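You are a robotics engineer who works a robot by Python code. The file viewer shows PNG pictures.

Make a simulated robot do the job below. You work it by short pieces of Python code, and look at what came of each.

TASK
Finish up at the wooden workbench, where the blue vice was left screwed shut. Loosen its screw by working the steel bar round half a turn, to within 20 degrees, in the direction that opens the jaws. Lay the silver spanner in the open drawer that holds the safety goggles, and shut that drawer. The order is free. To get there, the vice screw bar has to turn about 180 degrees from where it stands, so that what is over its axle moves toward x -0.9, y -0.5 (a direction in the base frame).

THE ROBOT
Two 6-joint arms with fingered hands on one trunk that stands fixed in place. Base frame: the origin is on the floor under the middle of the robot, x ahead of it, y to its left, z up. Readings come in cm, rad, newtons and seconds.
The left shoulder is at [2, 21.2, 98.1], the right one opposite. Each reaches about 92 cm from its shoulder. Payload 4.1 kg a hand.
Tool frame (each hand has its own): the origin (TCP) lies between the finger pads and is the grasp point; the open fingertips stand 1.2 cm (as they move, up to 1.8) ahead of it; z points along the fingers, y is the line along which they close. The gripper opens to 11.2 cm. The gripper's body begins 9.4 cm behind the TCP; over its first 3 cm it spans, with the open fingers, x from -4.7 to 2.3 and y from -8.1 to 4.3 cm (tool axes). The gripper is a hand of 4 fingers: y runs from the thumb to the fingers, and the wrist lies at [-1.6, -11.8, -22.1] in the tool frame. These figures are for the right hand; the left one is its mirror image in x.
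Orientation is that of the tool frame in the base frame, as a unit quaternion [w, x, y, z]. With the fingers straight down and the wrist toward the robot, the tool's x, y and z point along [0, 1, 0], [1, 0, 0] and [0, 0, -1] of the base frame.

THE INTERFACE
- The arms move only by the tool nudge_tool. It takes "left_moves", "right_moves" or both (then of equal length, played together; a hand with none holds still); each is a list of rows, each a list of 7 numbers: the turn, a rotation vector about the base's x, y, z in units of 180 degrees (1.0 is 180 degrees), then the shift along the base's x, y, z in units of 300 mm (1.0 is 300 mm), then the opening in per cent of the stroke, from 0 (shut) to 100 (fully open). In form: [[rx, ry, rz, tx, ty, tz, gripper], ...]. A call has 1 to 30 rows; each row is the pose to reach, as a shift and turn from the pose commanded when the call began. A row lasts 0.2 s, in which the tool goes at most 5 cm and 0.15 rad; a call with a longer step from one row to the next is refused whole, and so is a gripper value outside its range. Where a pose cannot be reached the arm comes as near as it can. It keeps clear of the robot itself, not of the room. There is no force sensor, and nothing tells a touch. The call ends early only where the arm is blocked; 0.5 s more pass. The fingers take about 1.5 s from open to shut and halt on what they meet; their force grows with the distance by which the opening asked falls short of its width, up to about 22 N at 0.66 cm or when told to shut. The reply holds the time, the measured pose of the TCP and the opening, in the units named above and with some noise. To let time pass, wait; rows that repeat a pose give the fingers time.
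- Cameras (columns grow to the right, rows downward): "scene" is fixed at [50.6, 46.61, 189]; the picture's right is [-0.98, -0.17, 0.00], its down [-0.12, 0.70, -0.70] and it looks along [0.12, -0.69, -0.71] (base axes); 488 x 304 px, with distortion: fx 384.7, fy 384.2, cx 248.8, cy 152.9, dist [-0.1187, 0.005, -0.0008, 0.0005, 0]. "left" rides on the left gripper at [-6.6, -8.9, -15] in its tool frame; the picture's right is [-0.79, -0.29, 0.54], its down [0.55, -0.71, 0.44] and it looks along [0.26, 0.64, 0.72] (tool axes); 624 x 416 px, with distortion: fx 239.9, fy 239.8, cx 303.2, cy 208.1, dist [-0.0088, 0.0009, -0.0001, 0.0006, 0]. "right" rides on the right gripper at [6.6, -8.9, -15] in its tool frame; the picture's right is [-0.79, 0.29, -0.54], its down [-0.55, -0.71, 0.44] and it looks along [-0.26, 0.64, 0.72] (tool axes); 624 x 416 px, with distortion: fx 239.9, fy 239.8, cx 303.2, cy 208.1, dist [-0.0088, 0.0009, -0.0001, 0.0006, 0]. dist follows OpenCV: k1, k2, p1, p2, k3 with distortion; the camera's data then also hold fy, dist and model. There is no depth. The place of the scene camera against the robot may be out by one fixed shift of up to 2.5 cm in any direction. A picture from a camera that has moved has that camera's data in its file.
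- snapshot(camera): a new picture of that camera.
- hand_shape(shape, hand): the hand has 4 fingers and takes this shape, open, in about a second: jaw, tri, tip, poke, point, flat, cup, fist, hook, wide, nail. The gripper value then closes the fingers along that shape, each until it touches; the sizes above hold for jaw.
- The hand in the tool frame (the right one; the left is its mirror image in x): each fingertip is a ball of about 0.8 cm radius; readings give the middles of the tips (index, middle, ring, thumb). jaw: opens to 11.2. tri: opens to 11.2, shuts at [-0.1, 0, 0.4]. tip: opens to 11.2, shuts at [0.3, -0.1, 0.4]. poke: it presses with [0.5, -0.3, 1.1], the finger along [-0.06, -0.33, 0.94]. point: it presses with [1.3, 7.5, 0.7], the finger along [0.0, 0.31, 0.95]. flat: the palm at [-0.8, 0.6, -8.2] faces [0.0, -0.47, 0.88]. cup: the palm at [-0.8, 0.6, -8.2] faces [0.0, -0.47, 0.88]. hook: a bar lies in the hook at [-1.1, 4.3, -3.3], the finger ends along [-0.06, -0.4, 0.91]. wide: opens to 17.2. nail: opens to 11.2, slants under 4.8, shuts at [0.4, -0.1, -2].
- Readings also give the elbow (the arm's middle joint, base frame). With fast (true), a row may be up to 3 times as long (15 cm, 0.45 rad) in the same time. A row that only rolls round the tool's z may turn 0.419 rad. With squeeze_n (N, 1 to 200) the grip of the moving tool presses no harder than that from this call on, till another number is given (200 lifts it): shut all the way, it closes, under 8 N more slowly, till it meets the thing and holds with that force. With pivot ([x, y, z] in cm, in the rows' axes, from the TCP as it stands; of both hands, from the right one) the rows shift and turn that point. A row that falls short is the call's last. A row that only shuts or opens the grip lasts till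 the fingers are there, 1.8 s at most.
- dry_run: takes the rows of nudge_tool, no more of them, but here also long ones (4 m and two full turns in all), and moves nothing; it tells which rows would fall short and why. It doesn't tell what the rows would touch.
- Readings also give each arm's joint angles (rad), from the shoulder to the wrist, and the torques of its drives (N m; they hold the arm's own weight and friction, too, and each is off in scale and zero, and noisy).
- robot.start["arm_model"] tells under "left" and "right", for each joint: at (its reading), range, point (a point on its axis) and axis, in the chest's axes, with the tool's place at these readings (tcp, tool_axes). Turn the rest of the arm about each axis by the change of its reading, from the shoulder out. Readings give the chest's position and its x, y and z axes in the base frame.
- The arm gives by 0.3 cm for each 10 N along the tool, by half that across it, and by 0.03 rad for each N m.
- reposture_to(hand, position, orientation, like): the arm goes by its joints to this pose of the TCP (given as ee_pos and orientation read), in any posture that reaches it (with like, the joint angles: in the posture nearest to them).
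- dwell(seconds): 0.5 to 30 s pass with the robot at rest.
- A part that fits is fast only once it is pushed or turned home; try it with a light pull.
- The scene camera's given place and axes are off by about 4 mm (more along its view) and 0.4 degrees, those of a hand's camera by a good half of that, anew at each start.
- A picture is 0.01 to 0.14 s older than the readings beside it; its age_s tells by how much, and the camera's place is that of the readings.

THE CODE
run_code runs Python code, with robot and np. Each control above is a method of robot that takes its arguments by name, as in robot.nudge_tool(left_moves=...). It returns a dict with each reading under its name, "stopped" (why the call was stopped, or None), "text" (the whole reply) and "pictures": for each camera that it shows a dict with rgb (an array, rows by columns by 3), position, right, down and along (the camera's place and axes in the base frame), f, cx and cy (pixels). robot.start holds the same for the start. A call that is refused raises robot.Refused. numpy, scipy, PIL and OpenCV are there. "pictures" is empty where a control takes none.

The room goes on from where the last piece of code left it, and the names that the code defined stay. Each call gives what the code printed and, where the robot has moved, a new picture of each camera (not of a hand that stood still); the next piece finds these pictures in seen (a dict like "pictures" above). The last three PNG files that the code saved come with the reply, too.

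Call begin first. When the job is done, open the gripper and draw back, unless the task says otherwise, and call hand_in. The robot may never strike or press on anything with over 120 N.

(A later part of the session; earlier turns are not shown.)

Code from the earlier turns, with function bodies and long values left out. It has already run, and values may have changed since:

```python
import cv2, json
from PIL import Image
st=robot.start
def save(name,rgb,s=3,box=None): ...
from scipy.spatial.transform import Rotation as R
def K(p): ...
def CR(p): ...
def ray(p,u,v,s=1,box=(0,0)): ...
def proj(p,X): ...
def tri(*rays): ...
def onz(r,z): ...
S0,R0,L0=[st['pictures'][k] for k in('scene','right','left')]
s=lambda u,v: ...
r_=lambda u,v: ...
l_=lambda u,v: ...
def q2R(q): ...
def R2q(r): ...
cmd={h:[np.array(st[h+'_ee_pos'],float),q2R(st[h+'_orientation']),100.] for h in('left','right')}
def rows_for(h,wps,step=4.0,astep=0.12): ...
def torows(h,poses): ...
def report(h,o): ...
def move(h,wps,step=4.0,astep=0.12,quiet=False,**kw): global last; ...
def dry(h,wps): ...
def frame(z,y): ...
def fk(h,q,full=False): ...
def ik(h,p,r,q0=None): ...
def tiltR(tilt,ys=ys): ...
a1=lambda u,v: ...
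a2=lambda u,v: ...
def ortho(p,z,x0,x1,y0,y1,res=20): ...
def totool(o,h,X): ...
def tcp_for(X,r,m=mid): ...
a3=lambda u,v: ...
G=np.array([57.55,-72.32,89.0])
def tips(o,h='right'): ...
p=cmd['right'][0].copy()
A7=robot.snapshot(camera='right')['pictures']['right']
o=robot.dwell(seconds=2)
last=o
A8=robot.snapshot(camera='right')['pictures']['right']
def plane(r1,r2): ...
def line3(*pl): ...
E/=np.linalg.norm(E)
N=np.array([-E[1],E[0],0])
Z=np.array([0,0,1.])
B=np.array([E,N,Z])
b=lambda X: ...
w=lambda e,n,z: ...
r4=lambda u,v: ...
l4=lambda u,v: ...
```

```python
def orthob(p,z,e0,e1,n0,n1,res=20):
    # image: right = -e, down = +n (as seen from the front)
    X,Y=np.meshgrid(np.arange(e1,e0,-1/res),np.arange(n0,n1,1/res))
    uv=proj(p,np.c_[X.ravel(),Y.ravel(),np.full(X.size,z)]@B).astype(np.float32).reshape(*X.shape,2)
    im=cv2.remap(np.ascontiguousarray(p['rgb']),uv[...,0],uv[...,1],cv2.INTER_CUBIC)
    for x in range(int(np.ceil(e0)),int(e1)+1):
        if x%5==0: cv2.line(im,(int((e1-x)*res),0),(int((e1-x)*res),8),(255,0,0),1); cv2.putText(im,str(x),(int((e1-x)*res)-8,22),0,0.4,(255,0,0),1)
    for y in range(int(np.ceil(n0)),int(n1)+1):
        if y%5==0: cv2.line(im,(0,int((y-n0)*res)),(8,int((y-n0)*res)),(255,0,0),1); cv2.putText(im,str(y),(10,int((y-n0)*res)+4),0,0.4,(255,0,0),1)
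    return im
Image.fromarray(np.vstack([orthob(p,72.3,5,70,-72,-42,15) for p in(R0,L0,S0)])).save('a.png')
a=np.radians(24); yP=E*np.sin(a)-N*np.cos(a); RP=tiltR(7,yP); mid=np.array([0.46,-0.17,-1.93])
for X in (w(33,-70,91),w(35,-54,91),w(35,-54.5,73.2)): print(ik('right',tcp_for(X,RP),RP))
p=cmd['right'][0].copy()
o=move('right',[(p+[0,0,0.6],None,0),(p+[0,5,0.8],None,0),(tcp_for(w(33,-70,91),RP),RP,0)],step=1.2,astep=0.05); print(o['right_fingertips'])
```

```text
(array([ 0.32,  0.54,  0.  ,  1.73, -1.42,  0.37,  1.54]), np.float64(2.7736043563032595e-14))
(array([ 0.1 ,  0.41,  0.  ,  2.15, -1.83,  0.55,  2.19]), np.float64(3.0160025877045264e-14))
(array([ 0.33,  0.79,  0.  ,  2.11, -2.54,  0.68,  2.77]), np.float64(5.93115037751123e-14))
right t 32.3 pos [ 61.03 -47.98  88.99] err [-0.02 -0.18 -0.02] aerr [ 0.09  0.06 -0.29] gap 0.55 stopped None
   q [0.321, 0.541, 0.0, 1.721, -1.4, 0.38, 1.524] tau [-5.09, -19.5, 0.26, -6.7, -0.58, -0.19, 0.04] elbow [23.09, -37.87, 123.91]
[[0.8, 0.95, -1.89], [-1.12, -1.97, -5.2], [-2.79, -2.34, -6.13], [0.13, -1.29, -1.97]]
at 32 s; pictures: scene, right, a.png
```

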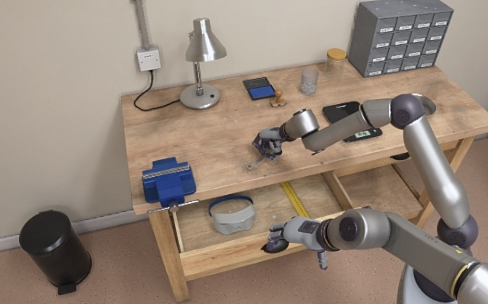

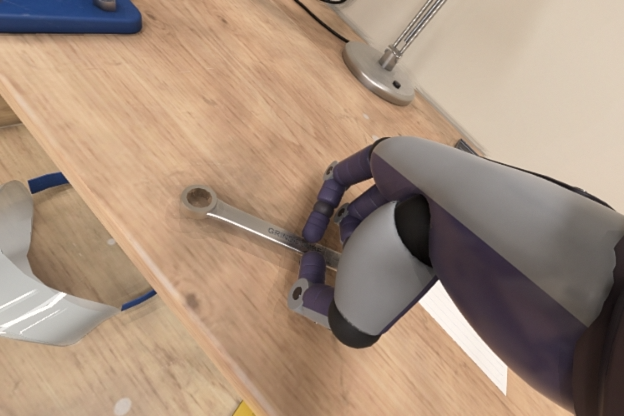

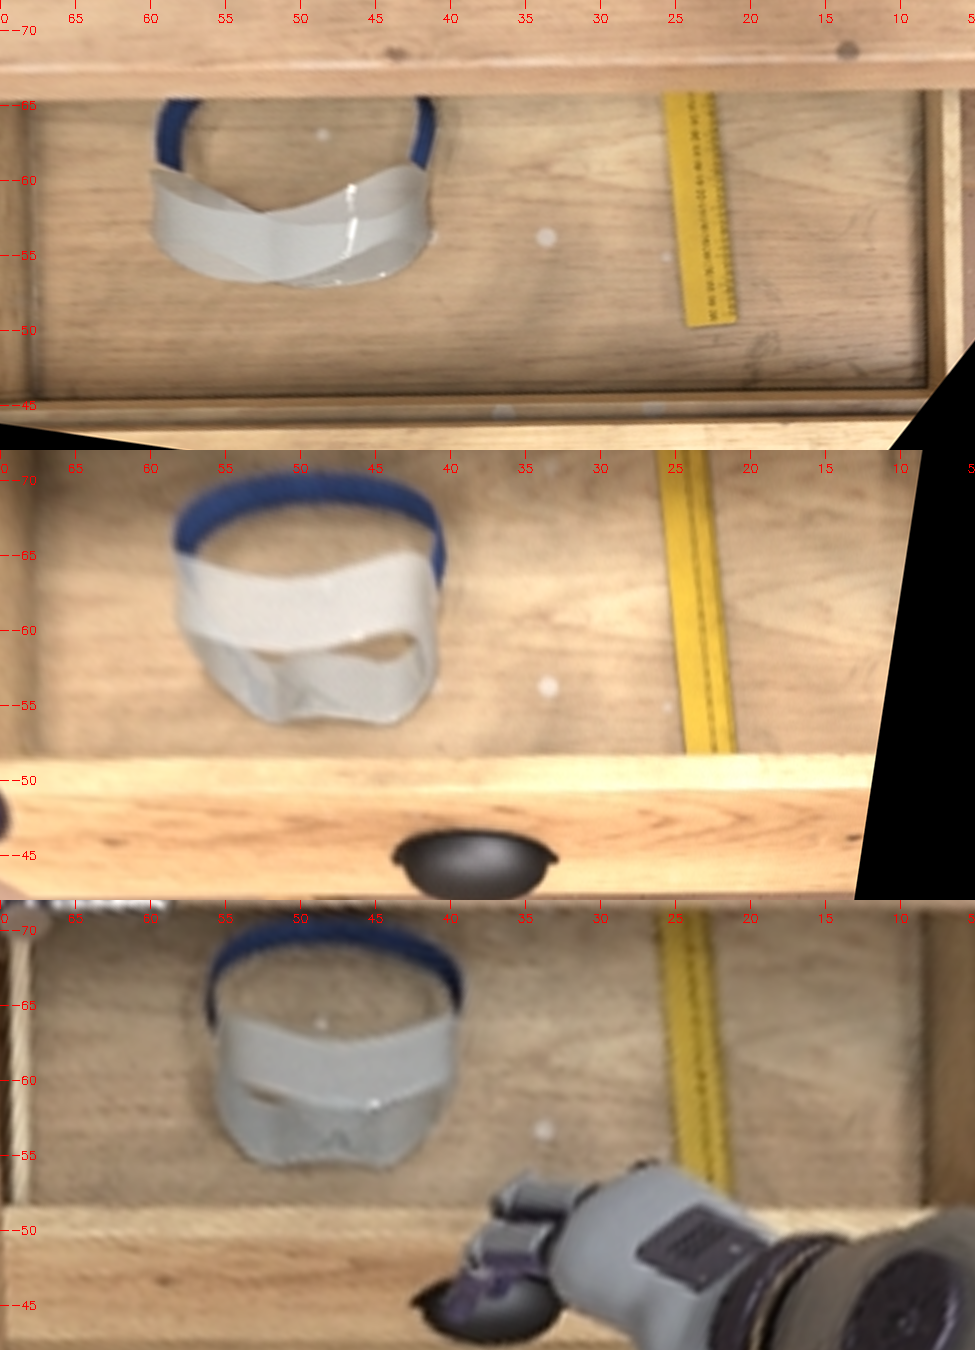

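```python
wp=[(tcp_for(w(34.3,-53.2,91),RP),RP,0),(tcp_for(w(34.3,-53.2,83),RP),RP,0)]
dry('right',wp+[(tcp_for(w(34.3,-54.5,73.1),RP),RP,0)])
o=move('right',wp,step=1.2,astep=0.05); print(o['right_fingertips'])
Lp=robot.snapshot(camera='left')['pictures']['left']
save('a.png',Lp['rgb'],3,(300,0,624,280))
save('b.png',robot.snapshot(camera='scene')['pictures']['scene']['rgb'],6,(180,120,380,270))
```

```text
every row is in reach
right fingertips at the last pose, as now bent (base frame): [[56.3, -33.7, 73.1], [52.6, -33.6, 76.1], [51.2, -34.8, 76.8], [54.1, -32.8, 73.1]]
right t 37.1 pos [ 54.66 -32.27  80.99] err [ 0.04 -0.04 -0.02] aerr [0.01 0.15 0.28] gap 0.55 stopped None
   q [0.218, 0.552, 0.0, 2.211, -2.26, 0.588, 2.562] tau [-4.73, -17.54, 0.13, -4.08, -0.38, 0.8, 0.11] elbow [24.22, -35.87, 124.54]
[[0.87, 0.99, -1.8], [-1.12, -1.97, -5.2], [-2.79, -2.34, -6.13], [0.16, -1.3, -2.09]]
at 37 s; pictures: scene, right, a.png, b.png
```

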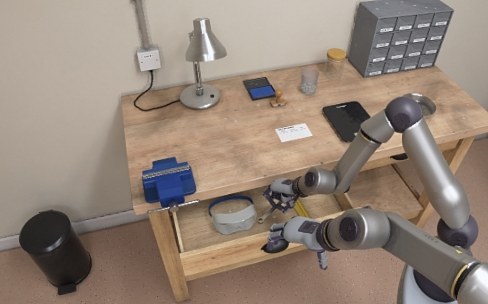

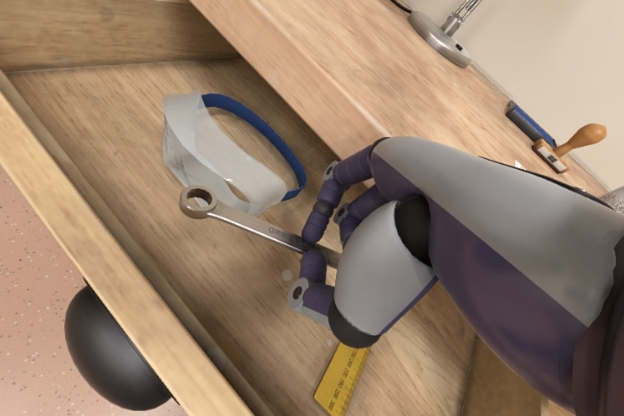

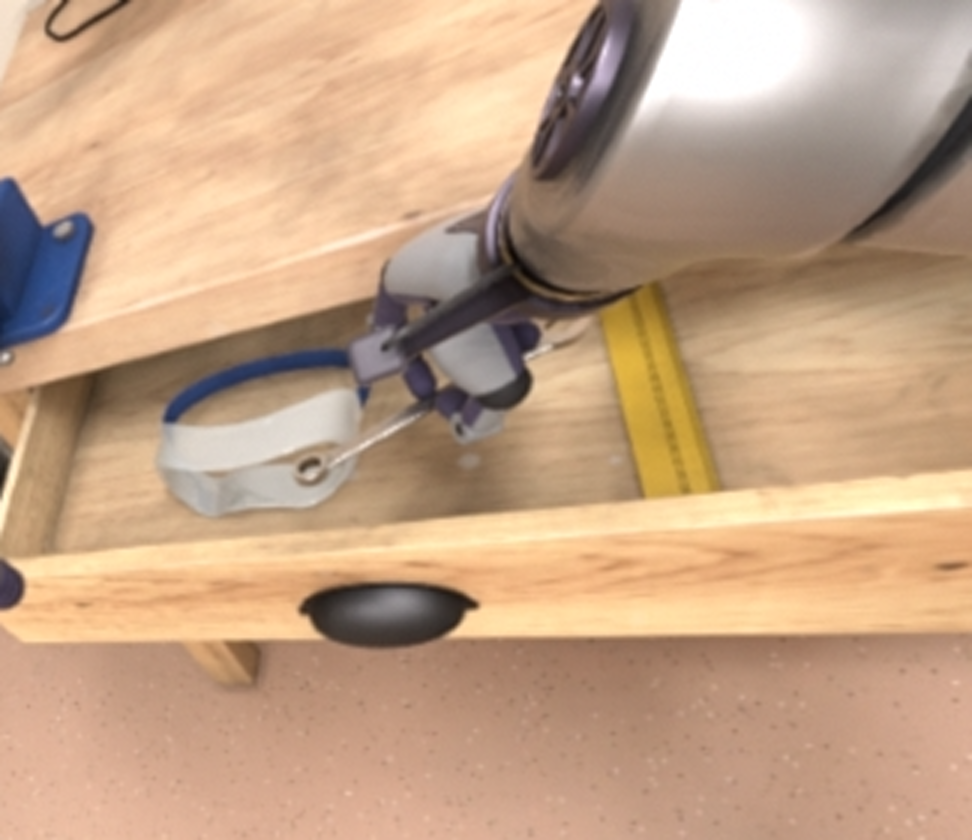

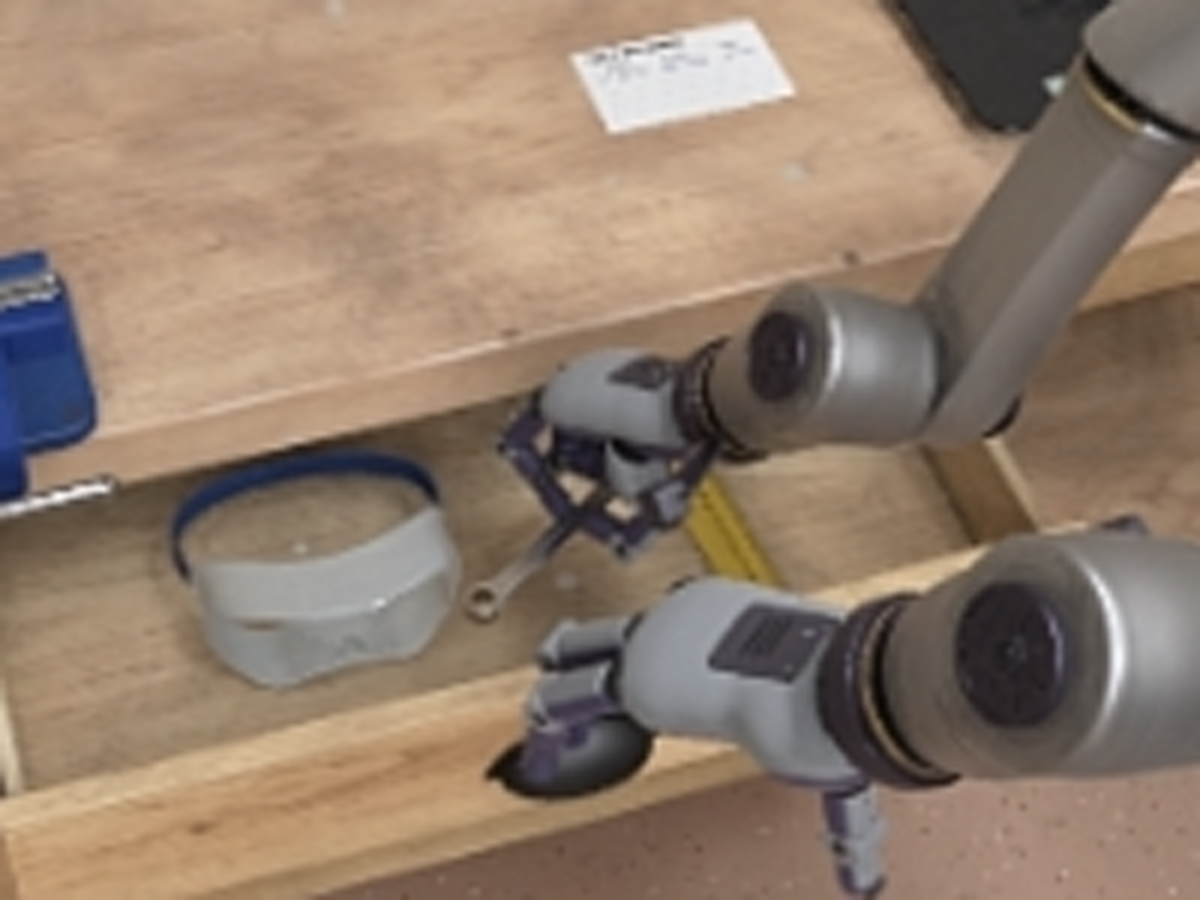

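```python
P1=robot.snapshot(camera='right')['pictures']['right']
print('floor spot',b(tri(ray(P1,287,275),r4(542,811),l4(705,454))[0]),b(tri(ray(P1,287,275),ray(Lp,469,460,3,(300,0)))[0]))
print('ring',b(tri(ray(P1,198,199),ray(Lp,311,467,3,(300,0)))[0]))
o=move('right',[(tcp_for(w(34.3,-54.3,78),RP),RP,0),(tcp_for(w(34.3,-54.3,74.5),RP),RP,0)],step=1.0); print(o['right_fingertips'])
Lp=robot.snapshot(camera='left')['pictures']['left']
save('a.png',Lp['rgb'],3,(300,0,624,280))
save('b.png',robot.snapshot(camera='scene')['pictures']['scene']['rgb'],6,(180,120,380,270))
```

```text
floor spot [ 33.46 -56.12  72.63] [ 33.43 -56.63  71.87]
ring [ 41.2  -49.51  82.74]
right t 39.5 pos [ 55.04 -33.29  72.57] err [-0.07 -0.08  0.06] aerr [-0.03  0.01 -0.09] gap 0.65 stopped None
   q [0.333, 0.752, 0.0, 2.145, -2.534, 0.665, 2.765] tau [-4.74, -18.89, 0.29, -3.1, -0.42, 0.89, 0.08] elbow [28.46, -38.41, 117.9]
[[0.7, 0.85, -1.91], [-1.12, -1.97, -5.2], [-2.79, -2.34, -6.13], [0.08, -1.42, -1.96]]
at 39 s; pictures: scene, right, a.png, b.png
```

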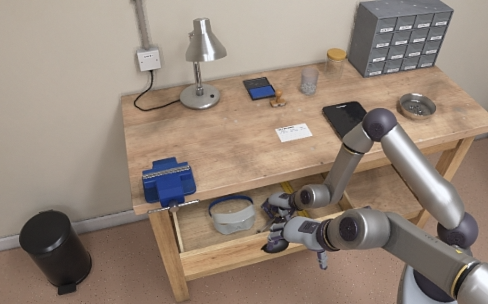

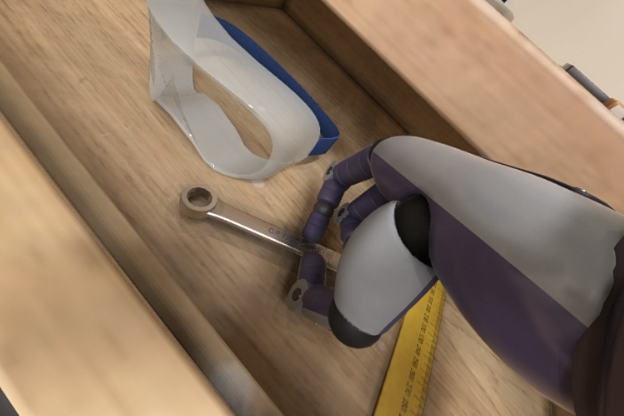

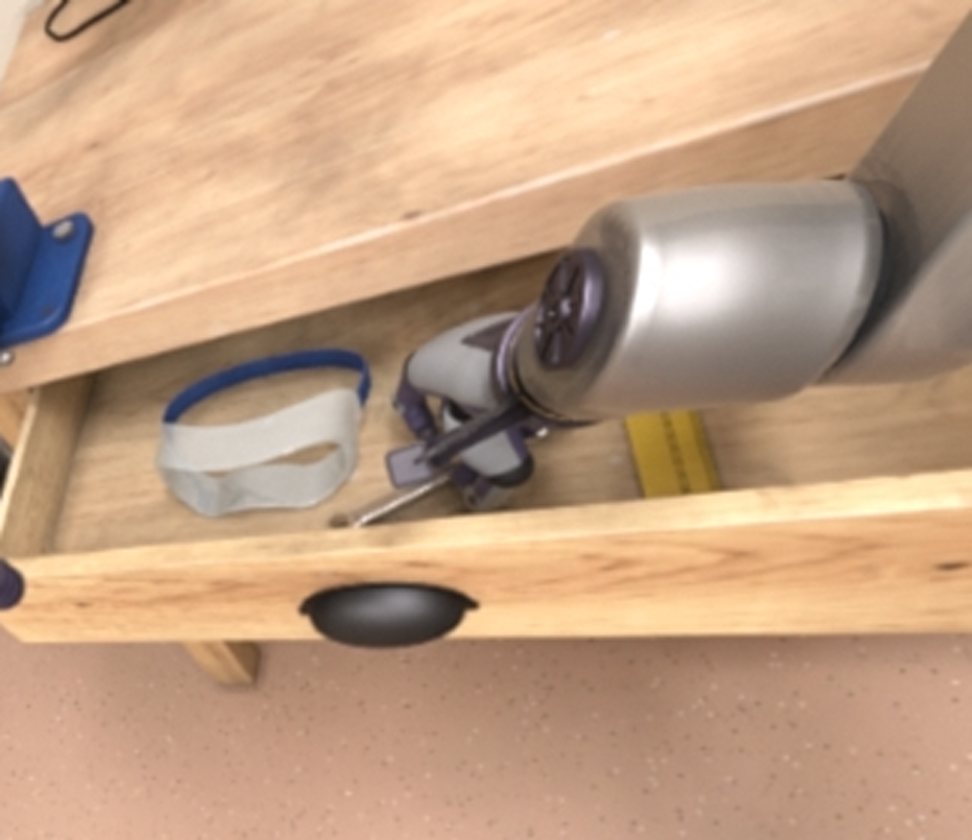

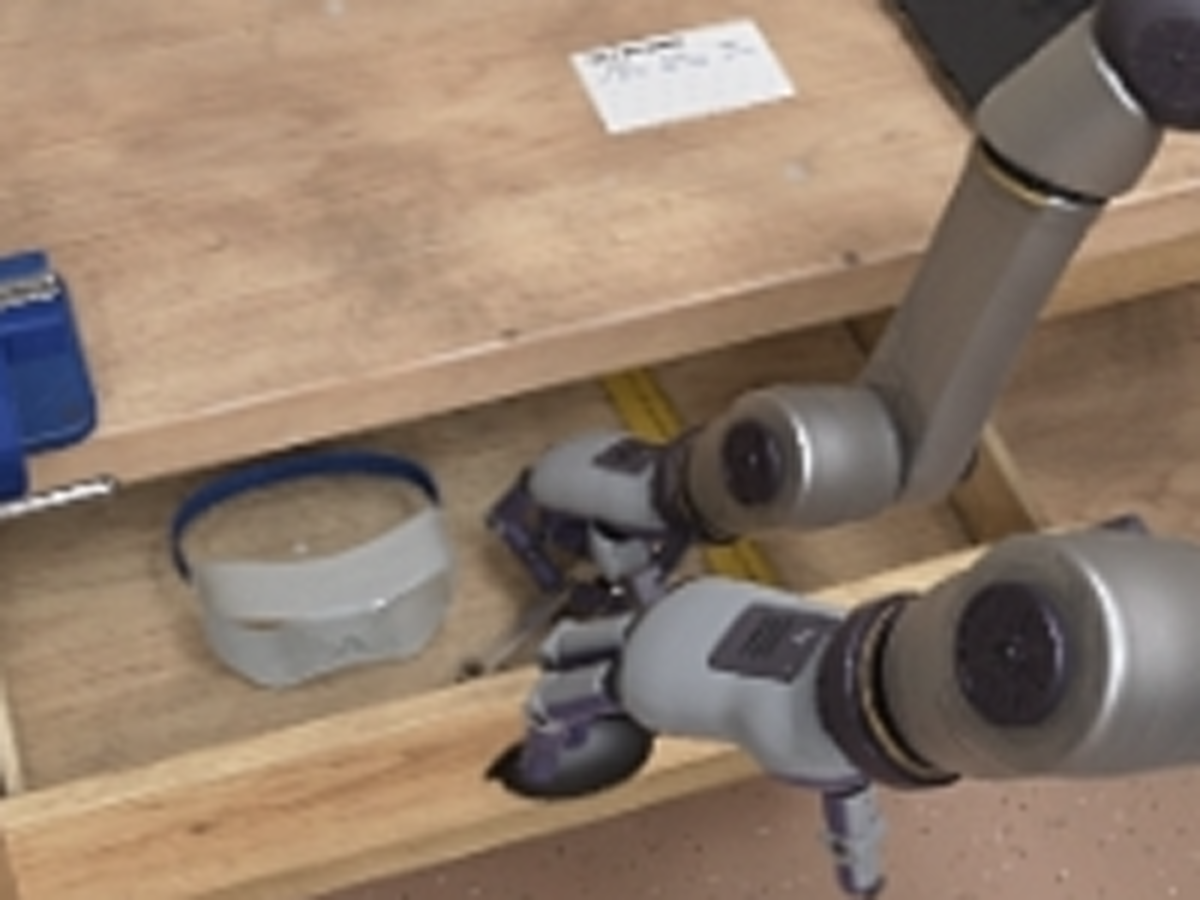

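```python
tau0=np.array(last['right_joint torques'])
for z in (74.0,73.7,73.4,73.15,72.9,72.65,72.4):
    o=move('right',[(tcp_for(w(34.3,-54.3,z),RP),RP,0)],step=1); print(z,tips(o)[[0,3]].ravel(),o['right_fingertips'])
    if o['right_joint torques'][1]-tau0[1]>1.0: print('contact');break
P2=robot.snapshot(camera='right')['pictures']['right']
save('a.png',P2['rgb'],4,(160,120,400,360))
```

```text
right t 40.1 pos [ 55.08 -33.37  72.02] err [-0.03 -0.16  0.01] aerr [-0.04 -0.    0.17] gap 0.65 stopped None
   q [0.339, 0.764, 0.0, 2.142, -2.545, 0.67, 2.773] tau [-4.83, -18.86, 0.31, -3.24, -0.39, 0.97, 0.1] elbow [28.88, -38.4, 117.61]
74.0 [ 56.03 -33.54  74.    53.88 -32.6   73.97] [[0.7, 0.85, -1.91], [-1.12, -1.97, -5.2], [-2.79, -2.34, -6.13], [0.08, -1.42, -1.96]]
right t 40.7 pos [ 55.08 -33.29  71.69] err [-0.03 -0.08 -0.02] aerr [0.02 0.15 0.08] gap 0.65 stopped None
   q [0.342, 0.771, 0.0, 2.138, -2.552, 0.674, 2.779] tau [-5.18, -18.95, 0.2, -3.05, -0.35, 0.93, 0.1] elbow [28.88, -38.27, 117.46]
73.7 [ 56.04 -33.47  73.67  53.88 -32.52  73.65] [[0.7, 0.85, -1.91], [-1.12, -1.97, -5.2], [-2.79, -2.34, -6.13], [0.08, -1.42, -1.96]]
right t 41.3 pos [ 55.1  -33.33  71.49] err [-0.01 -0.12  0.08] aerr [0.02 0.15 0.08] gap 0.55 stopped None
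   q [0.344, 0.778, 0.0, 2.136, -2.557, 0.677, 2.782] tau [-4.99, -19.03, 0.3, -3.15, -0.37, 1.0, 0.08] elbow [28.89, -38.4, 117.17]
73.4 [ 56.06 -33.51  73.47  53.95 -32.75  73.56] [[0.7, 0.85, -1.91], [-1.12, -1.97, -5.2], [-2.79, -2.34, -6.13], [-0.02, -1.26, -2.08]]
right t 41.8 pos [ 55.13 -33.26  71.3 ] err [ 0.02 -0.05  0.14] aerr [-0.04 -0.    0.17] gap 0.56 stopped None
   q [0.346, 0.784, 0.0, 2.135, -2.562, 0.681, 2.787] tau [-4.55, -18.14, 0.16, -2.72, -0.28, 0.88, 0.1] elbow [29.09, -38.28, 116.98]
73.15 [ 56.08 -33.43  73.28  53.98 -32.68  73.36] [[0.7, 0.85, -1.91], [-1.12, -1.97, -5.2], [-2.79, -2.34, -6.13], [-0.02, -1.26, -2.08]]
right t 42.1 pos [ 55.15 -33.26  71.25] err [ 0.04 -0.05  0.34] aerr [ 0.02 -0.11  0.22] gap 0.55 stopped None
   q [0.347, 0.785, 0.0, 2.135, -2.567, 0.682, 2.791] tau [-3.37, -15.41, 0.33, -2.39, -0.05, 0.63, 0.04] elbow [29.55, -38.48, 116.98]
72.9 [ 56.1  -33.44  73.23  53.99 -32.68  73.31] [[0.7, 0.85, -1.91], [-1.12, -1.97, -5.2], [-2.79, -2.34, -6.13], [-0.02, -1.26, -2.08]]
contact
at 42 s; pictures: scene, right, a.png
```

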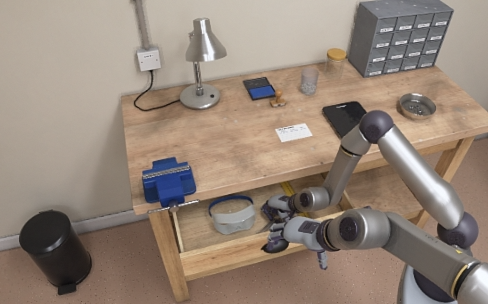

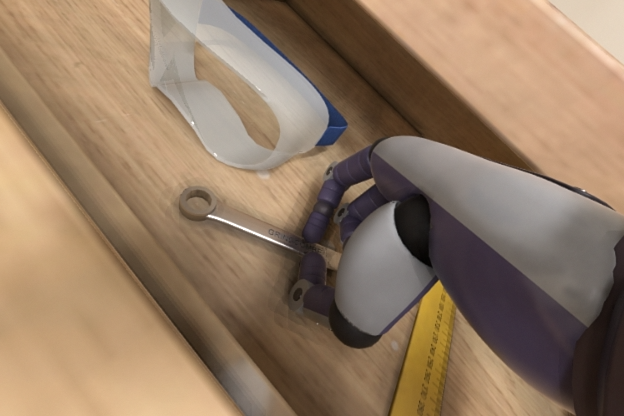

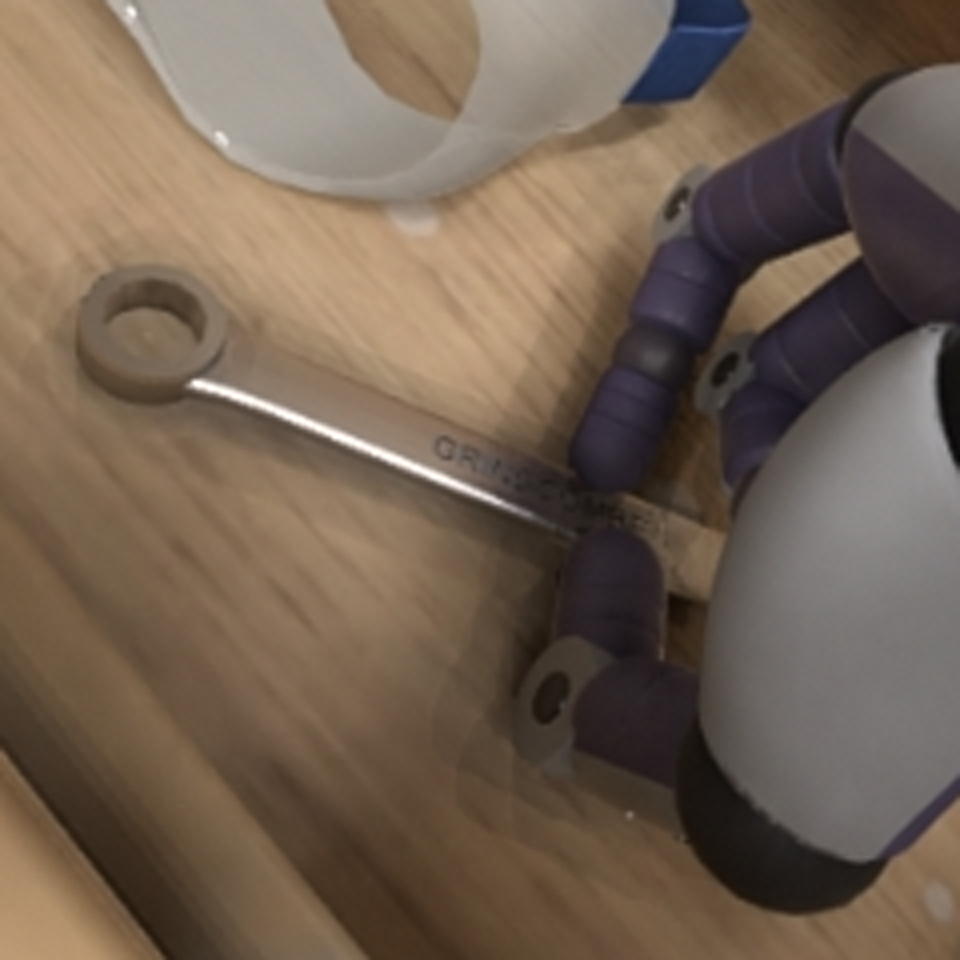

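```python
o=move('right',[(tcp_for(w(34.3,-54.3,73.25),RP),RP,0)],step=1)
o=move('right',[(None,None,20)]*4); print(o['right_fingertips'])
o=move('right',[(tcp_for(w(34.3,-54.3,76),RP),RP,20),(tcp_for(w(34.3,-53,80),RP),RP,20)],step=1.0)
P3=robot.snapshot(camera='right')['pictures']['right']
save('a.png',P3['rgb'],2)
o=move('right',[(tcp_for(w(34.3,-53,96),RP),RP,20)],step=3)
```

```text
right t 42.8 pos [ 55.12 -33.26  71.32] err [ 0.01 -0.05  0.06] aerr [0.07 0.05 0.18] gap 0.54 stopped None
   q [0.346, 0.782, 0.0, 2.135, -2.56, 0.679, 2.786] tau [-5.4, -19.03, 0.26, -2.82, -0.24, 0.87, 0.03] elbow [29.14, -38.49, 117.04]
right t 44.5 pos [ 55.12 -33.27  71.32] err [ 0.01 -0.06  0.06] aerr [0.07 0.05 0.18] gap 2.19 stopped None
   q [0.346, 0.782, 0.0, 2.135, -2.562, 0.679, 2.786] tau [-5.04, -18.79, 0.2, -2.8, -0.3, 0.81, 0.06] elbow [29.14, -38.49, 117.04]
[[0.71, 1.85, -1.9], [-1.15, -1.56, -3.49], [-2.71, -2.21, -4.59], [-0.02, -1.99, -2.18]]
right t 46.5 pos [ 54.46 -32.12  78.02] err [-0.07 -0.07  0.01] aerr [0.02 0.15 0.08] gap 2.19 stopped None
   q [0.253, 0.618, 0.0, 2.208, -2.374, 0.623, 2.662] tau [-4.91, -17.06, 0.1, -3.75, -0.22, 0.77, -0.01] elbow [25.8, -36.6, 122.63]
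right t 48.2 pos [ 54.66 -32.09  93.96] err [ 0.13 -0.04 -0.05] aerr [ 0.12 -0.06  0.17] gap 2.19 stopped None
   q [0.009, 0.318, 0.0, 2.126, -1.564, 0.583, 1.955] tau [-3.8, -13.29, 0.23, -5.82, -0.78, 0.32, 0.06] elbow [17.12, -33.24, 130.01]
at 48 s; pictures: scene, right, a.png
```

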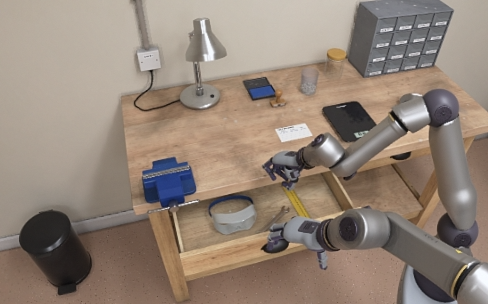

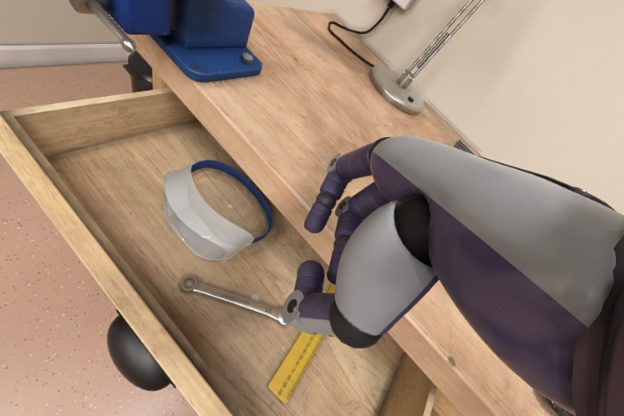

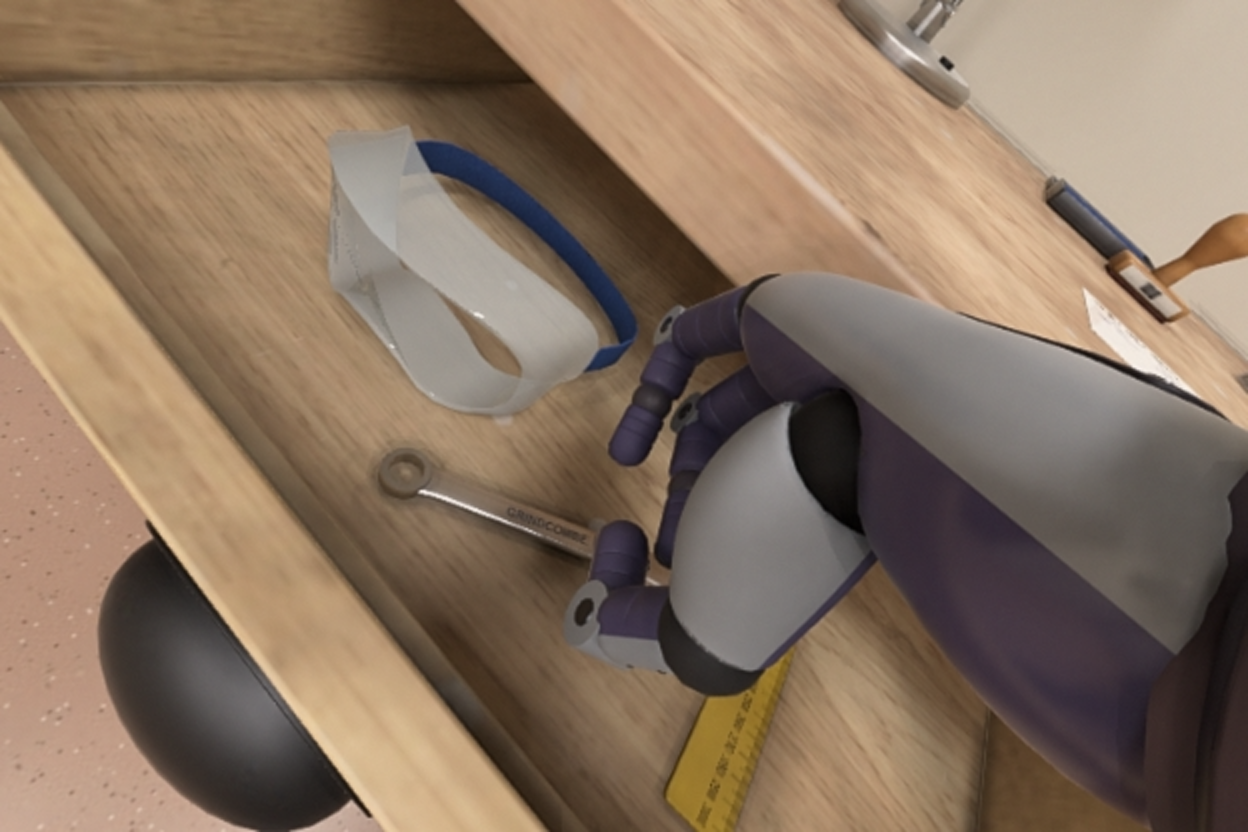

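```python
print('this handle',b(onz(s(826,738),77.4)),'other handle',b(onz(s(1203,466),77.4)))
print('this front bottom',b(tri(s(556,841),l4(105,695))[0]))
for z in (70.5,71,71.5): print(z,'this',b(onz(s(556,841),z)),b(onz(s(800,786),z)),'other',b(onz(s(1010,531),z)),b(onz(s(1365,445),z)))
PT=np.array([1.3,7.5,0.7])
def pose_dir(yaw,tilt,roll=0):
    # tool z: -N turned toward +E by yaw, tilted down; y up, then rolled about z
    a,t=np.radians([yaw,tilt]); hz=-N*np.cos(a)+E*np.sin(a); z=hz*np.cos(t)-Z*np.sin(t)
    return R.from_rotvec(z*np.radians(roll))*frame(z,Z)
for yaw in(0,15,30):
  for tilt in(30,45):
    for roll in(0,-30,-60):
      rr=pose_dir(yaw,tilt,roll); out=[]; q=None
      for n in(-66,-52,-39):
        q,e=ik('right',w(29,n,76.5)-rr.apply(PT),rr,q); out.append((q.copy(),round(e,1)))
      print(yaw,tilt,roll,out[0],out[2],'wrist',fk('right',q,True)[2][5],'elb',fk('right',q,True)[2][3])
```

```text
this handle [ 38.67 -42.15  77.4 ] other handle [-24.92 -66.43  77.4 ]
this front bottom [ 69.77 -42.69  70.35]
70.5 this [ 69.73 -42.11  70.5 ] [ 41.87 -40.87  70.5 ] other [  2.23 -68.78  70.5 ] [-57.49 -68.07  70.5 ]
71 this [ 69.72 -41.85  71.  ] [ 41.98 -40.62  71.  ] other [  2.5  -68.41  71.  ] [-56.97 -67.71  71.  ]
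71.5 this [ 69.7  -41.59  71.5 ] [ 42.08 -40.37  71.5 ] other [  2.77 -68.04  71.5 ] [-56.45 -67.34  71.5 ]
0 30 0 (array([ 0.31,  1.3 ,  0.  ,  1.99, -2.33,  2.01,  3.  ]), np.float64(3.3)) (array([-0.56,  1.56,  0.  ,  1.87, -1.25,  1.88,  3.  ]), np.float64(8.5)) wrist [35.48  7.64 73.52] elb [ 33.56  -1.45 101.76]
0 30 -30 (array([ 0.55,  1.17,  0.  ,  2.22, -2.86,  2.01,  2.51]), np.float64(2.5)) (array([-0.52,  1.46,  0.  ,  2.38, -1.53,  1.87,  3.  ]), np.float64(5.5)) wrist [25.34  0.6  76.89] elb [ 34.38  -3.76 104.91]
0 30 -60 (array([ 0.52,  1.  ,  0.  ,  2.33, -2.86,  1.82,  2.04]), np.float64(4.9)) (array([-0.45,  1.48,  0.  ,  2.57, -1.68,  2.01,  2.89]), np.float64(5.2)) wrist [20.98 -3.23 77.62] elb [ 35.72  -5.88 103.34]
0 45 0 (array([ 0.25,  1.15,  0.  ,  2.15, -2.27,  1.82,  3.  ]), np.float64(2.4)) (array([-0.62,  1.35,  0.  ,  2.07, -1.22,  1.61,  3.  ]), np.float64(7.1)) wrist [34.7   6.87 81.81] elb [ 32.17  -2.5  109.9 ]
0 45 -30 (array([ 0.54,  1.05,  0.  ,  2.35, -2.86,  1.88,  2.6 ]), np.float64(0.0)) (array([-0.54,  1.24,  0.  ,  2.54, -1.65,  1.63,  3.  ]), np.float64(4.8)) wrist [25.44 -0.76 84.53] elb [ 33.27  -6.69 112.63]
0 45 -60 (array([ 0.52,  0.81,  0.  ,  2.36, -2.86,  1.42,  2.08]), np.float64(4.4)) (array([-0.43,  1.28,  0.  ,  2.57, -1.82,  1.76,  2.72]), np.float64(7.6)) wrist [24.9  -2.63 83.12] elb [ 35.3  -9.2 110.2]
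15 30 0 (array([ 0.55,  1.23,  0.  ,  2.12, -2.86,  2.01,  2.95]), np.float64(3.5)) (array([-0.54,  1.49,  0.  ,  2.1 , -1.45,  1.84,  3.  ]), np.float64(11.3)) wrist [31.7   4.95 75.66] elb [ 34.1   -3.01 104.24]
15 30 -30 (array([ 0.54,  1.16,  0.  ,  2.23, -2.86,  2.01,  2.5 ]), np.float64(6.3)) (array([-0.35,  1.4 ,  0.  ,  2.57, -1.86,  2.01,  3.  ]), np.float64(7.5)) wrist [23.2  -4.08 79.45] elb [ 37.01 -10.04 105.11]
15 30 -60 (array([ 0.51,  0.93,  0.  ,  2.3 , -2.86,  1.63,  1.93]), np.float64(10.0)) (array([ 0.22,  1.23,  0.  ,  2.57, -2.86,  2.01,  2.07]), np.float64(10.7)) wrist [ 26.21 -14.8   82.85] elb [ 37.43 -31.68 103.88]
15 45 0 (array([ 0.51,  1.14,  0.  ,  2.29, -2.78,  1.97,  3.  ]), np.float64(0.2)) (array([-0.59,  1.26,  0.  ,  2.3 , -1.46,  1.56,  3.  ]), np.float64(9.5)) wrist [30.89  3.57 84.08] elb [ 32.38  -4.88 112.58]
15 45 -30 (array([ 0.53,  0.99,  0.  ,  2.35, -2.86,  1.76,  2.51]), np.float64(5.2)) (array([-0.35,  1.34,  0.  ,  2.57, -1.92,  1.89,  3.  ]), np.float64(7.2)) wrist [24.39 -3.93 81.22] elb [ 36.8  -11.02 107.29]
15 45 -60 (array([ 0.53,  0.72,  0.  ,  2.28, -2.86,  1.13,  1.9 ]), np.float64(8.9)) (array([ 0.22,  1.25,  0.  ,  2.57, -2.86,  2.01,  2.18]), np.float64(10.6)) wrist [ 25.81 -14.66  82.29] elb [ 37.59 -31.63 102.94]
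30 30 0 (array([ 0.54,  1.22,  0.  ,  2.15, -2.86,  2.01,  2.95]), np.float64(6.2)) (array([-0.05,  1.27,  0.  ,  2.57, -2.39,  2.01,  3.  ]), np.float64(12.2)) wrist [26.47 -9.21 82.18] elb [ 38.58 -22.1  105.81]
30 30 -30 (array([ 0.52,  1.14,  0.  ,  2.23, -2.86,  1.98,  2.47]), np.float64(11.5)) (array([ 0.22,  1.23,  0.  ,  2.57, -2.86,  2.01,  2.48]), np.float64(11.9)) wrist [ 26.14 -14.76  82.75] elb [ 37.46 -31.65 103.71]
30 30 -60 (array([ 0.5 ,  0.82,  0.  ,  2.22, -2.86,  1.28,  1.76]), np.float64(14.7)) (array([ 0.2 ,  1.23,  0.  ,  2.57, -2.86,  2.01,  1.99]), np.float64(11.9)) wrist [ 26.26 -14.33  83.13] elb [ 37.56 -30.97 104.31]
30 45 0 (array([ 0.53,  1.1 ,  0.  ,  2.32, -2.86,  1.91,  2.92]), np.float64(4.4)) (array([ 0.03,  1.29,  0.  ,  2.57, -2.52,  2.01,  3.  ]), np.float64(10.3)) wrist [ 26.06 -10.44  81.67] elb [ 38.74 -24.43 104.27]
30 45 -30 (array([ 0.52,  0.91,  0.  ,  2.32, -2.86,  1.56,  2.38]), np.float64(10.2)) (array([ 0.22,  1.26,  0.  ,  2.57, -2.86,  2.01,  2.55]), np.float64(10.3)) wrist [ 25.64 -14.52  82.08] elb [ 37.67 -31.49 102.59]
30 45 -60 (array([ 0.56,  0.64,  0.  ,  2.1 , -2.86,  0.64,  1.64]), np.float64(12.6)) (array([ 0.21,  0.8 ,  0.  ,  2.57, -2.86,  1.21,  1.94]), np.float64(12.1)) wrist [ 30.83 -19.25  93.13] elb [ 30.69 -34.78 117.87]
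at 48 s; pictures: none, as the robot has not moved
```

```python
PTL=np.array([-1.3,7.5,0.7])
for e in(28,):
 for yaw in(0,15):
  for tilt in(35,50):
    for roll in(-30,0,30,60):
      rr=pose_dir(yaw,tilt,roll); out=[]; q=None
      for n in(-39,-52,-68):
        q,er=ik('left',w(e,n,76.5)-rr.apply(PTL),rr,q); out.append((q.copy(),round(float(er),1),b(fk('left',q,True)[2][5]),fk('left',q,True)[2][3]))
      print(e,yaw,tilt,roll,*out[0],'|',*out[2])
```

```text
28 0 35 -30 [-0.76  1.59  0.    2.2  -0.   -1.94  0.17] 0.0 [20.89 -9.85 74.69] [ 29.04  -4.25 102.64] | [-0.93  1.84  0.    0.86  0.22 -0.86  0.07] 0.0 [ 20.89 -38.85  74.69] [22.88 -9.69 94.99]
28 0 35 0 [-0.36  1.47  0.    2.19 -0.69 -1.7  -0.5 ] 0.0 [30.94 -9.21 73.78] [ 36.97   8.72 102.66] | [-0.73  1.87  0.    0.83 -0.45 -0.89  0.03] 0.0 [ 30.94 -38.21  73.77] [27.86 -5.24 92.48]
28 0 35 30 [-0.21  1.33  0.    2.05 -1.12 -1.29 -0.71] 0.0 [ 40.21 -11.54  77.1 ] [ 38.26  15.89 105.55] | [-0.56  1.99  0.    0.41 -1.25 -0.78  0.26] 1.1 [ 39.03 -39.58  77.61] [29.58 -1.38 86.76]
28 0 35 60 [-0.2   1.23  0.    1.87 -1.51 -1.01 -0.72] 0.0 [ 46.2  -16.21  83.78] [ 37.57  17.58 109.09] | [-0.53  1.87  0.    0.44 -1.66 -0.78  0.15] 4.6 [ 41.13 -40.59  84.29] [31.73 -0.15 90.4 ]
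28 0 50 -30 [-0.83  1.38  0.    2.31  0.14 -1.6   0.14] 0.0 [ 20.89 -10.38  82.29] [ 27.02  -3.6  110.69] | [-0.95  1.66  0.    0.96  0.46 -0.57 -0.2 ] 0.0 [ 20.89 -39.38  82.29] [ 23.34  -9.3  101.8 ]
28 0 50 0 [-0.47  1.28  0.    2.3  -0.48 -1.42 -0.41] 0.0 [30.94 -9.52 81.58] [ 34.65   7.99 110.7 ] | [-0.77  1.66  0.    1.05 -0.4  -0.62  0.01] 0.0 [ 30.94 -38.52  81.58] [ 28.49  -5.12 100.35]
28 0 50 30 [-0.3   1.17  0.    2.12 -1.01 -1.02 -0.56] 0.0 [ 40.21 -12.63  84.19] [ 36.14  15.16 112.14] | [-0.55  1.88  0.    0.44 -1.65 -0.64  0.7 ] 0.4 [ 39.78 -41.24  84.19] [31.21 -0.85 90.37]
28 0 50 60 [-0.26  1.14  0.    1.84 -1.65 -0.79 -0.37] 0.0 [ 46.2  -18.87  89.42] [ 36.19  16.86 112.62] | [-0.54  1.81  0.    0.44 -1.96 -0.72  0.51] 5.6 [ 40.6  -41.61  88.71] [32.37  0.01 92.81]
28 15 35 -30 [-1.05  1.66  0.    2.03  0.56 -1.83  0.4 ] 0.0 [ 13.59 -12.69  74.69] [ 20.45 -11.04 102.54] | [-1.05  1.96  0.    0.5   0.77 -0.82 -0.35] 0.0 [ 13.59 -41.69  74.69] [ 18.56 -11.68  91.42]
28 15 35 0 [-0.65  1.58  0.    2.2  -0.18 -1.98 -0.35] 0.0 [23.13 -9.47 73.78] [ 31.6   -1.35 101.93] | [-0.88  1.86  0.    0.86  0.08 -0.92 -0.27] 0.0 [ 23.13 -38.47  73.78] [24.03 -8.77 94.11]
28 15 35 30 [-0.36  1.37  0.    2.23 -0.7  -1.56 -0.88] 0.0 [32.68 -9.32 77.11] [ 36.85  10.25 106.15] | [-0.71  1.78  0.    0.92 -0.54 -0.82 -0.34] 0.0 [ 32.68 -38.32  77.1 ] [29.12 -4.44 95.49]
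28 15 35 60 [-0.3   1.18  0.    2.14 -0.99 -1.1  -1.05] 0.0 [ 39.68 -12.28  83.78] [ 36.2   15.   111.92] | [-0.56  1.89  0.    0.43 -1.55 -0.66  0.15] 0.1 [ 39.62 -41.23  83.78] [30.89 -1.19 90.13]
28 15 50 -30 [-1.09  1.44  0.    2.16  0.61 -1.5   0.29] 0.0 [ 13.73 -13.19  82.29] [ 19.45  -9.46 110.54] | [-1.04  1.75  0.    0.68  1.1  -0.65 -0.69] 0.0 [ 13.73 -42.19  82.3 ] [ 20.27 -11.43  98.98]
28 15 50 0 [-0.74  1.38  0.    2.32 -0.01 -1.65 -0.27] 0.0 [23.21 -9.77 81.58] [ 29.54  -1.09 110.1 ] | [-0.91  1.66  0.    1.01  0.25 -0.63 -0.39] 0.0 [ 23.21 -38.77  81.58] [ 24.5   -8.49 101.52]
28 15 50 30 [-0.46  1.19  0.    2.28 -0.54 -1.26 -0.71] 0.0 [ 32.97 -10.37  84.19] [ 34.23   9.81 113.28] | [-0.74  1.63  0.    1.02 -0.59 -0.53 -0.19] 0.0 [ 32.97 -39.37  84.19] [ 29.32  -4.18 101.17]
28 15 50 60 [-0.37  1.07  0.    2.11 -1.02 -0.81 -0.76] 0.0 [ 40.37 -14.85  89.43] [ 34.09  14.56 116.13] | [-0.57  1.81  0.    0.45 -1.95 -0.6   0.65] 1.4 [ 39.07 -42.39  89.09] [31.86 -0.78 93.14]
at 48 s; pictures: none, as the robot has not moved
```

```python
Rstart=q2R(st['right_orientation'])
o=move('right',[([50,-36,106],None,20),([41.3,-46.9,113],Rstart,20)])
o=robot.hand_shape(shape='point',hand='left'); last=o; print(o['left_fingertips'],o['left_finger_gap'])
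RD=pose_dir(5,42,0)
wp=[(w(30,-33,92)-RD.apply(PTL),RD,100),(w(28,-36,76)-RD.apply(PTL),RD,100)]
dry('left',wp+[(w(28,-68,76)-RD.apply(PTL),RD,100)])
```

```text
right t 50.3 pos [ 41.1  -47.   113.08] err [-0.2  -0.1   0.08] aerr [ 0.18 -0.29 -0.26] gap 2.19 stopped None
   q [0.106, -0.103, 0.0, 1.759, -0.651, 0.864, 0.518] tau [-1.74, -8.16, 0.26, -6.34, -1.07, -0.62, 0.1] elbow [1.56, -33.93, 133.13]
[[-1.3, 7.67, -0.31], [1.04, -2.33, -4.18], [2.69, -2.59, -4.88], [-2.0, 3.69, -3.0]] 0.0
left hand would fall short: row 1, 2, 3 (row 1: joint 4 at its end (1 is at the shoulder); short by 15.0 cm and 0.698 rad; another posture of the arm reaches the last pose)
left fingertips at the last pose, as now bent (base frame): [[55.4, -47.4, 77.0], [52.4, -38.0, 72.2], [53.4, -36.6, 72.4], [52.4, -43.8, 75.8]]
at 52 s; pictures: scene, right, left
```

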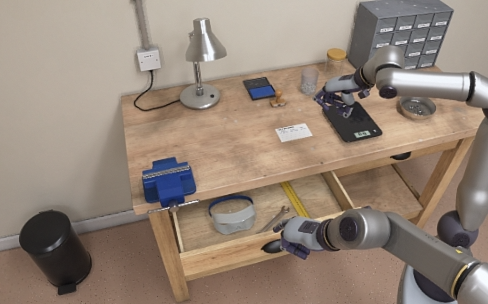

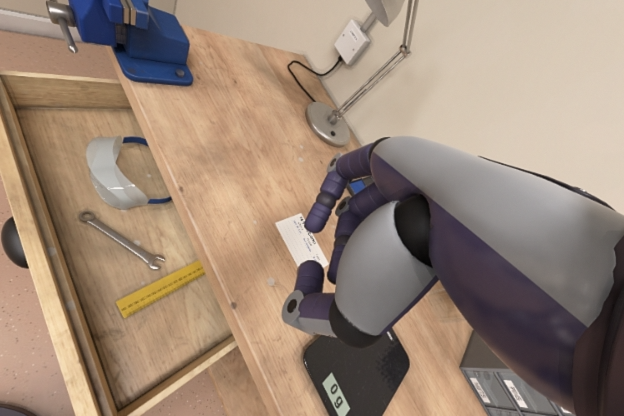

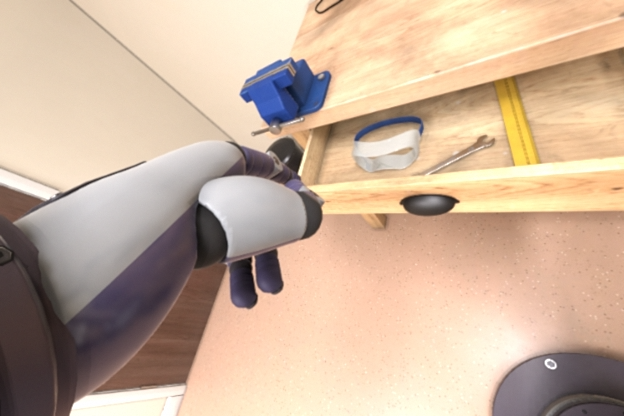

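```python
PTL=np.array([-1.3,7.67,-0.31])  # ball centre
def check(h,wps,pt,every=2,step=4.0):
    q=None
    ps=rows_for(h,wps,step)
    for i,(p,r,g) in enumerate(ps):
        q,er=ik(h,p,r,q); J=fk(h,q,True)[2]
        if i%every==0 or i==len(ps)-1 or er>.05: print(i,'tip',b(p+r.apply(pt)),'q',q,round(float(er),2),'wr',b(J[5]),'el',J[3])
RD=pose_dir(0,42,0)
RM=pose_dir(15,70,0)
wp=[(w(42,-36,88)-RM.apply(PTL),RM,100),(w(36,-36.5,77)-RD.apply(PTL),RD,100),(w(29,-38,76)-RD.apply(PTL),RD,100)]
check('left',wp+[(w(29,-67,76)-RD.apply(PTL),RD,100)],PTL)
dry('left',wp+[(w(29,-67,76)-RD.apply(PTL),RD,100)])
```

```text
0 tip [ 43.6  -30.88 103.29] q [-0.69  0.36  0.    2.05 -0.97  0.4   0.91] 0.0 wr [ 34.83 -11.87 123.94] el [ 14.62  22.91 133.26]
2 tip [ 43.   -33.09  97.21] q [-0.37  0.46  0.    2.11 -2.79  0.09  2.39] 0.0 wr [ 35.86 -11.02 115.28] el [ 20.53  25.33 130.33]
3 tip [ 42.68 -34.12  94.15] q [-0.37  0.55  0.    2.11 -2.86  0.18  2.42] 1.77 wr [ 35.44 -12.6  112.21] el [ 22.87  23.79 129.03]
4 tip [ 42.34 -35.09  91.08] q [-0.38  0.63  0.    2.1  -2.86  0.26  2.39] 3.63 wr [ 35.02 -14.32 109.17] el [ 25.13  22.01 127.48]
5 tip [ 42. -36.  88.] q [-0.39  0.72  0.    2.09 -2.86  0.34  2.36] 5.46 wr [ 34.65 -16.03 106.08] el [ 27.31  20.16 125.62]
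6 tip [ 40.77 -36.26  85.89] q [-0.42  0.79  0.    2.12 -2.86  0.48  2.38] 7.77 wr [ 32.52 -16.91 103.16] el [ 28.57  18.14 124.25]
7 tip [ 39.55 -36.44  83.75] q [-0.45  0.88  0.    2.16 -2.86  0.66  2.42] 10.0 wr [ 29.94 -17.59  99.83] el [ 29.85  15.68 122.45]
8 tip [ 38.35 -36.53  81.55] q [-0.49  0.99  0.    2.2  -2.86  0.9   2.48] 12.11 wr [ 26.7  -17.89  95.75] el [ 31.17  12.57 119.86]
9 tip [ 37.16 -36.55  79.31] q [-0.53  1.14  0.    2.24 -2.86  1.21  2.58] 14.02 wr [ 22.8  -17.57  90.5 ] el [ 32.48   8.65 115.78]
10 tip [ 36.  -36.5  77. ] q [-0.56  1.32  0.    2.24 -2.86  1.53  2.69] 15.69 wr [ 19.19 -16.88  84.6 ] el [ 33.35   4.76 110.19]
11 tip [ 32.5  -37.25  76.5 ] q [-0.62  1.39  0.    2.26 -2.86  1.66  2.76] 14.63 wr [ 16.03 -15.97  82.7 ] el [ 32.41   1.94 108.28]
12 tip [ 29. -38.  76.] q [-0.68  1.46  0.    2.27 -2.86  1.75  2.82] 13.49 wr [ 13.35 -15.2   81.11] el [ 31.18  -0.6  106.63]
13 tip [ 29.   -41.62  76.  ] q [-0.7   1.45  0.    2.15 -2.86  1.61  2.79] 13.08 wr [ 14.19 -18.65  81.29] el [ 30.71  -0.96 107.27]
14 tip [ 29.   -45.25  76.  ] q [-0.71  1.45  0.    2.02 -2.86  1.46  2.76] 12.66 wr [ 15.07 -22.14  81.53] el [ 30.33  -1.37 107.44]
15 tip [ 29.   -48.87  76.  ] q [-0.72  1.46  0.    1.88 -2.86  1.32  2.73] 12.23 wr [ 15.97 -25.64  81.78] el [ 30.05  -1.83 107.16]
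16 tip [ 29.  -52.5  76. ] q [-0.73  1.48  0.    1.73 -2.86  1.18  2.7 ] 11.77 wr [ 16.91 -29.15  82.02] el [ 29.83  -2.37 106.41]
17 tip [ 29.   -56.12  76.  ] q [-0.74  1.52  0.    1.57 -2.86  1.04  2.66] 11.28 wr [ 17.9  -32.65  82.22] el [ 29.65  -2.99 105.16]
18 tip [ 29.   -59.75  76.  ] q [-0.74  1.57  0.    1.38 -2.86  0.88  2.63] 10.74 wr [ 18.97 -36.17  82.35] el [ 29.45  -3.68 103.28]
19 tip [ 29.   -63.37  76.  ] q [-0.74  1.65  0.    1.14 -2.86  0.71  2.6 ] 10.12 wr [ 20.21 -39.75  82.41] el [ 29.16  -4.41 100.47]
20 tip [ 29. -67.  76.] q [-0.72  1.78  0.    0.94 -0.46 -0.79  0.03] 0.0 wr [ 31.94 -37.74  76.12] el [28.87 -4.68 95.38]
left hand would fall short: row 1, 2, 3, 4 (row 1: joint 4 at its end (1 is at the shoulder); short by 10.0 cm and 0.262 rad; another posture of the arm reaches the last pose)
left fingertips at the last pose, as now bent (base frame): [[56.2, -46.6, 76.2], [54.0, -37.0, 71.4], [55.1, -35.6, 71.6], [53.5, -42.8, 75.0]]
at 52 s; pictures: scene
```

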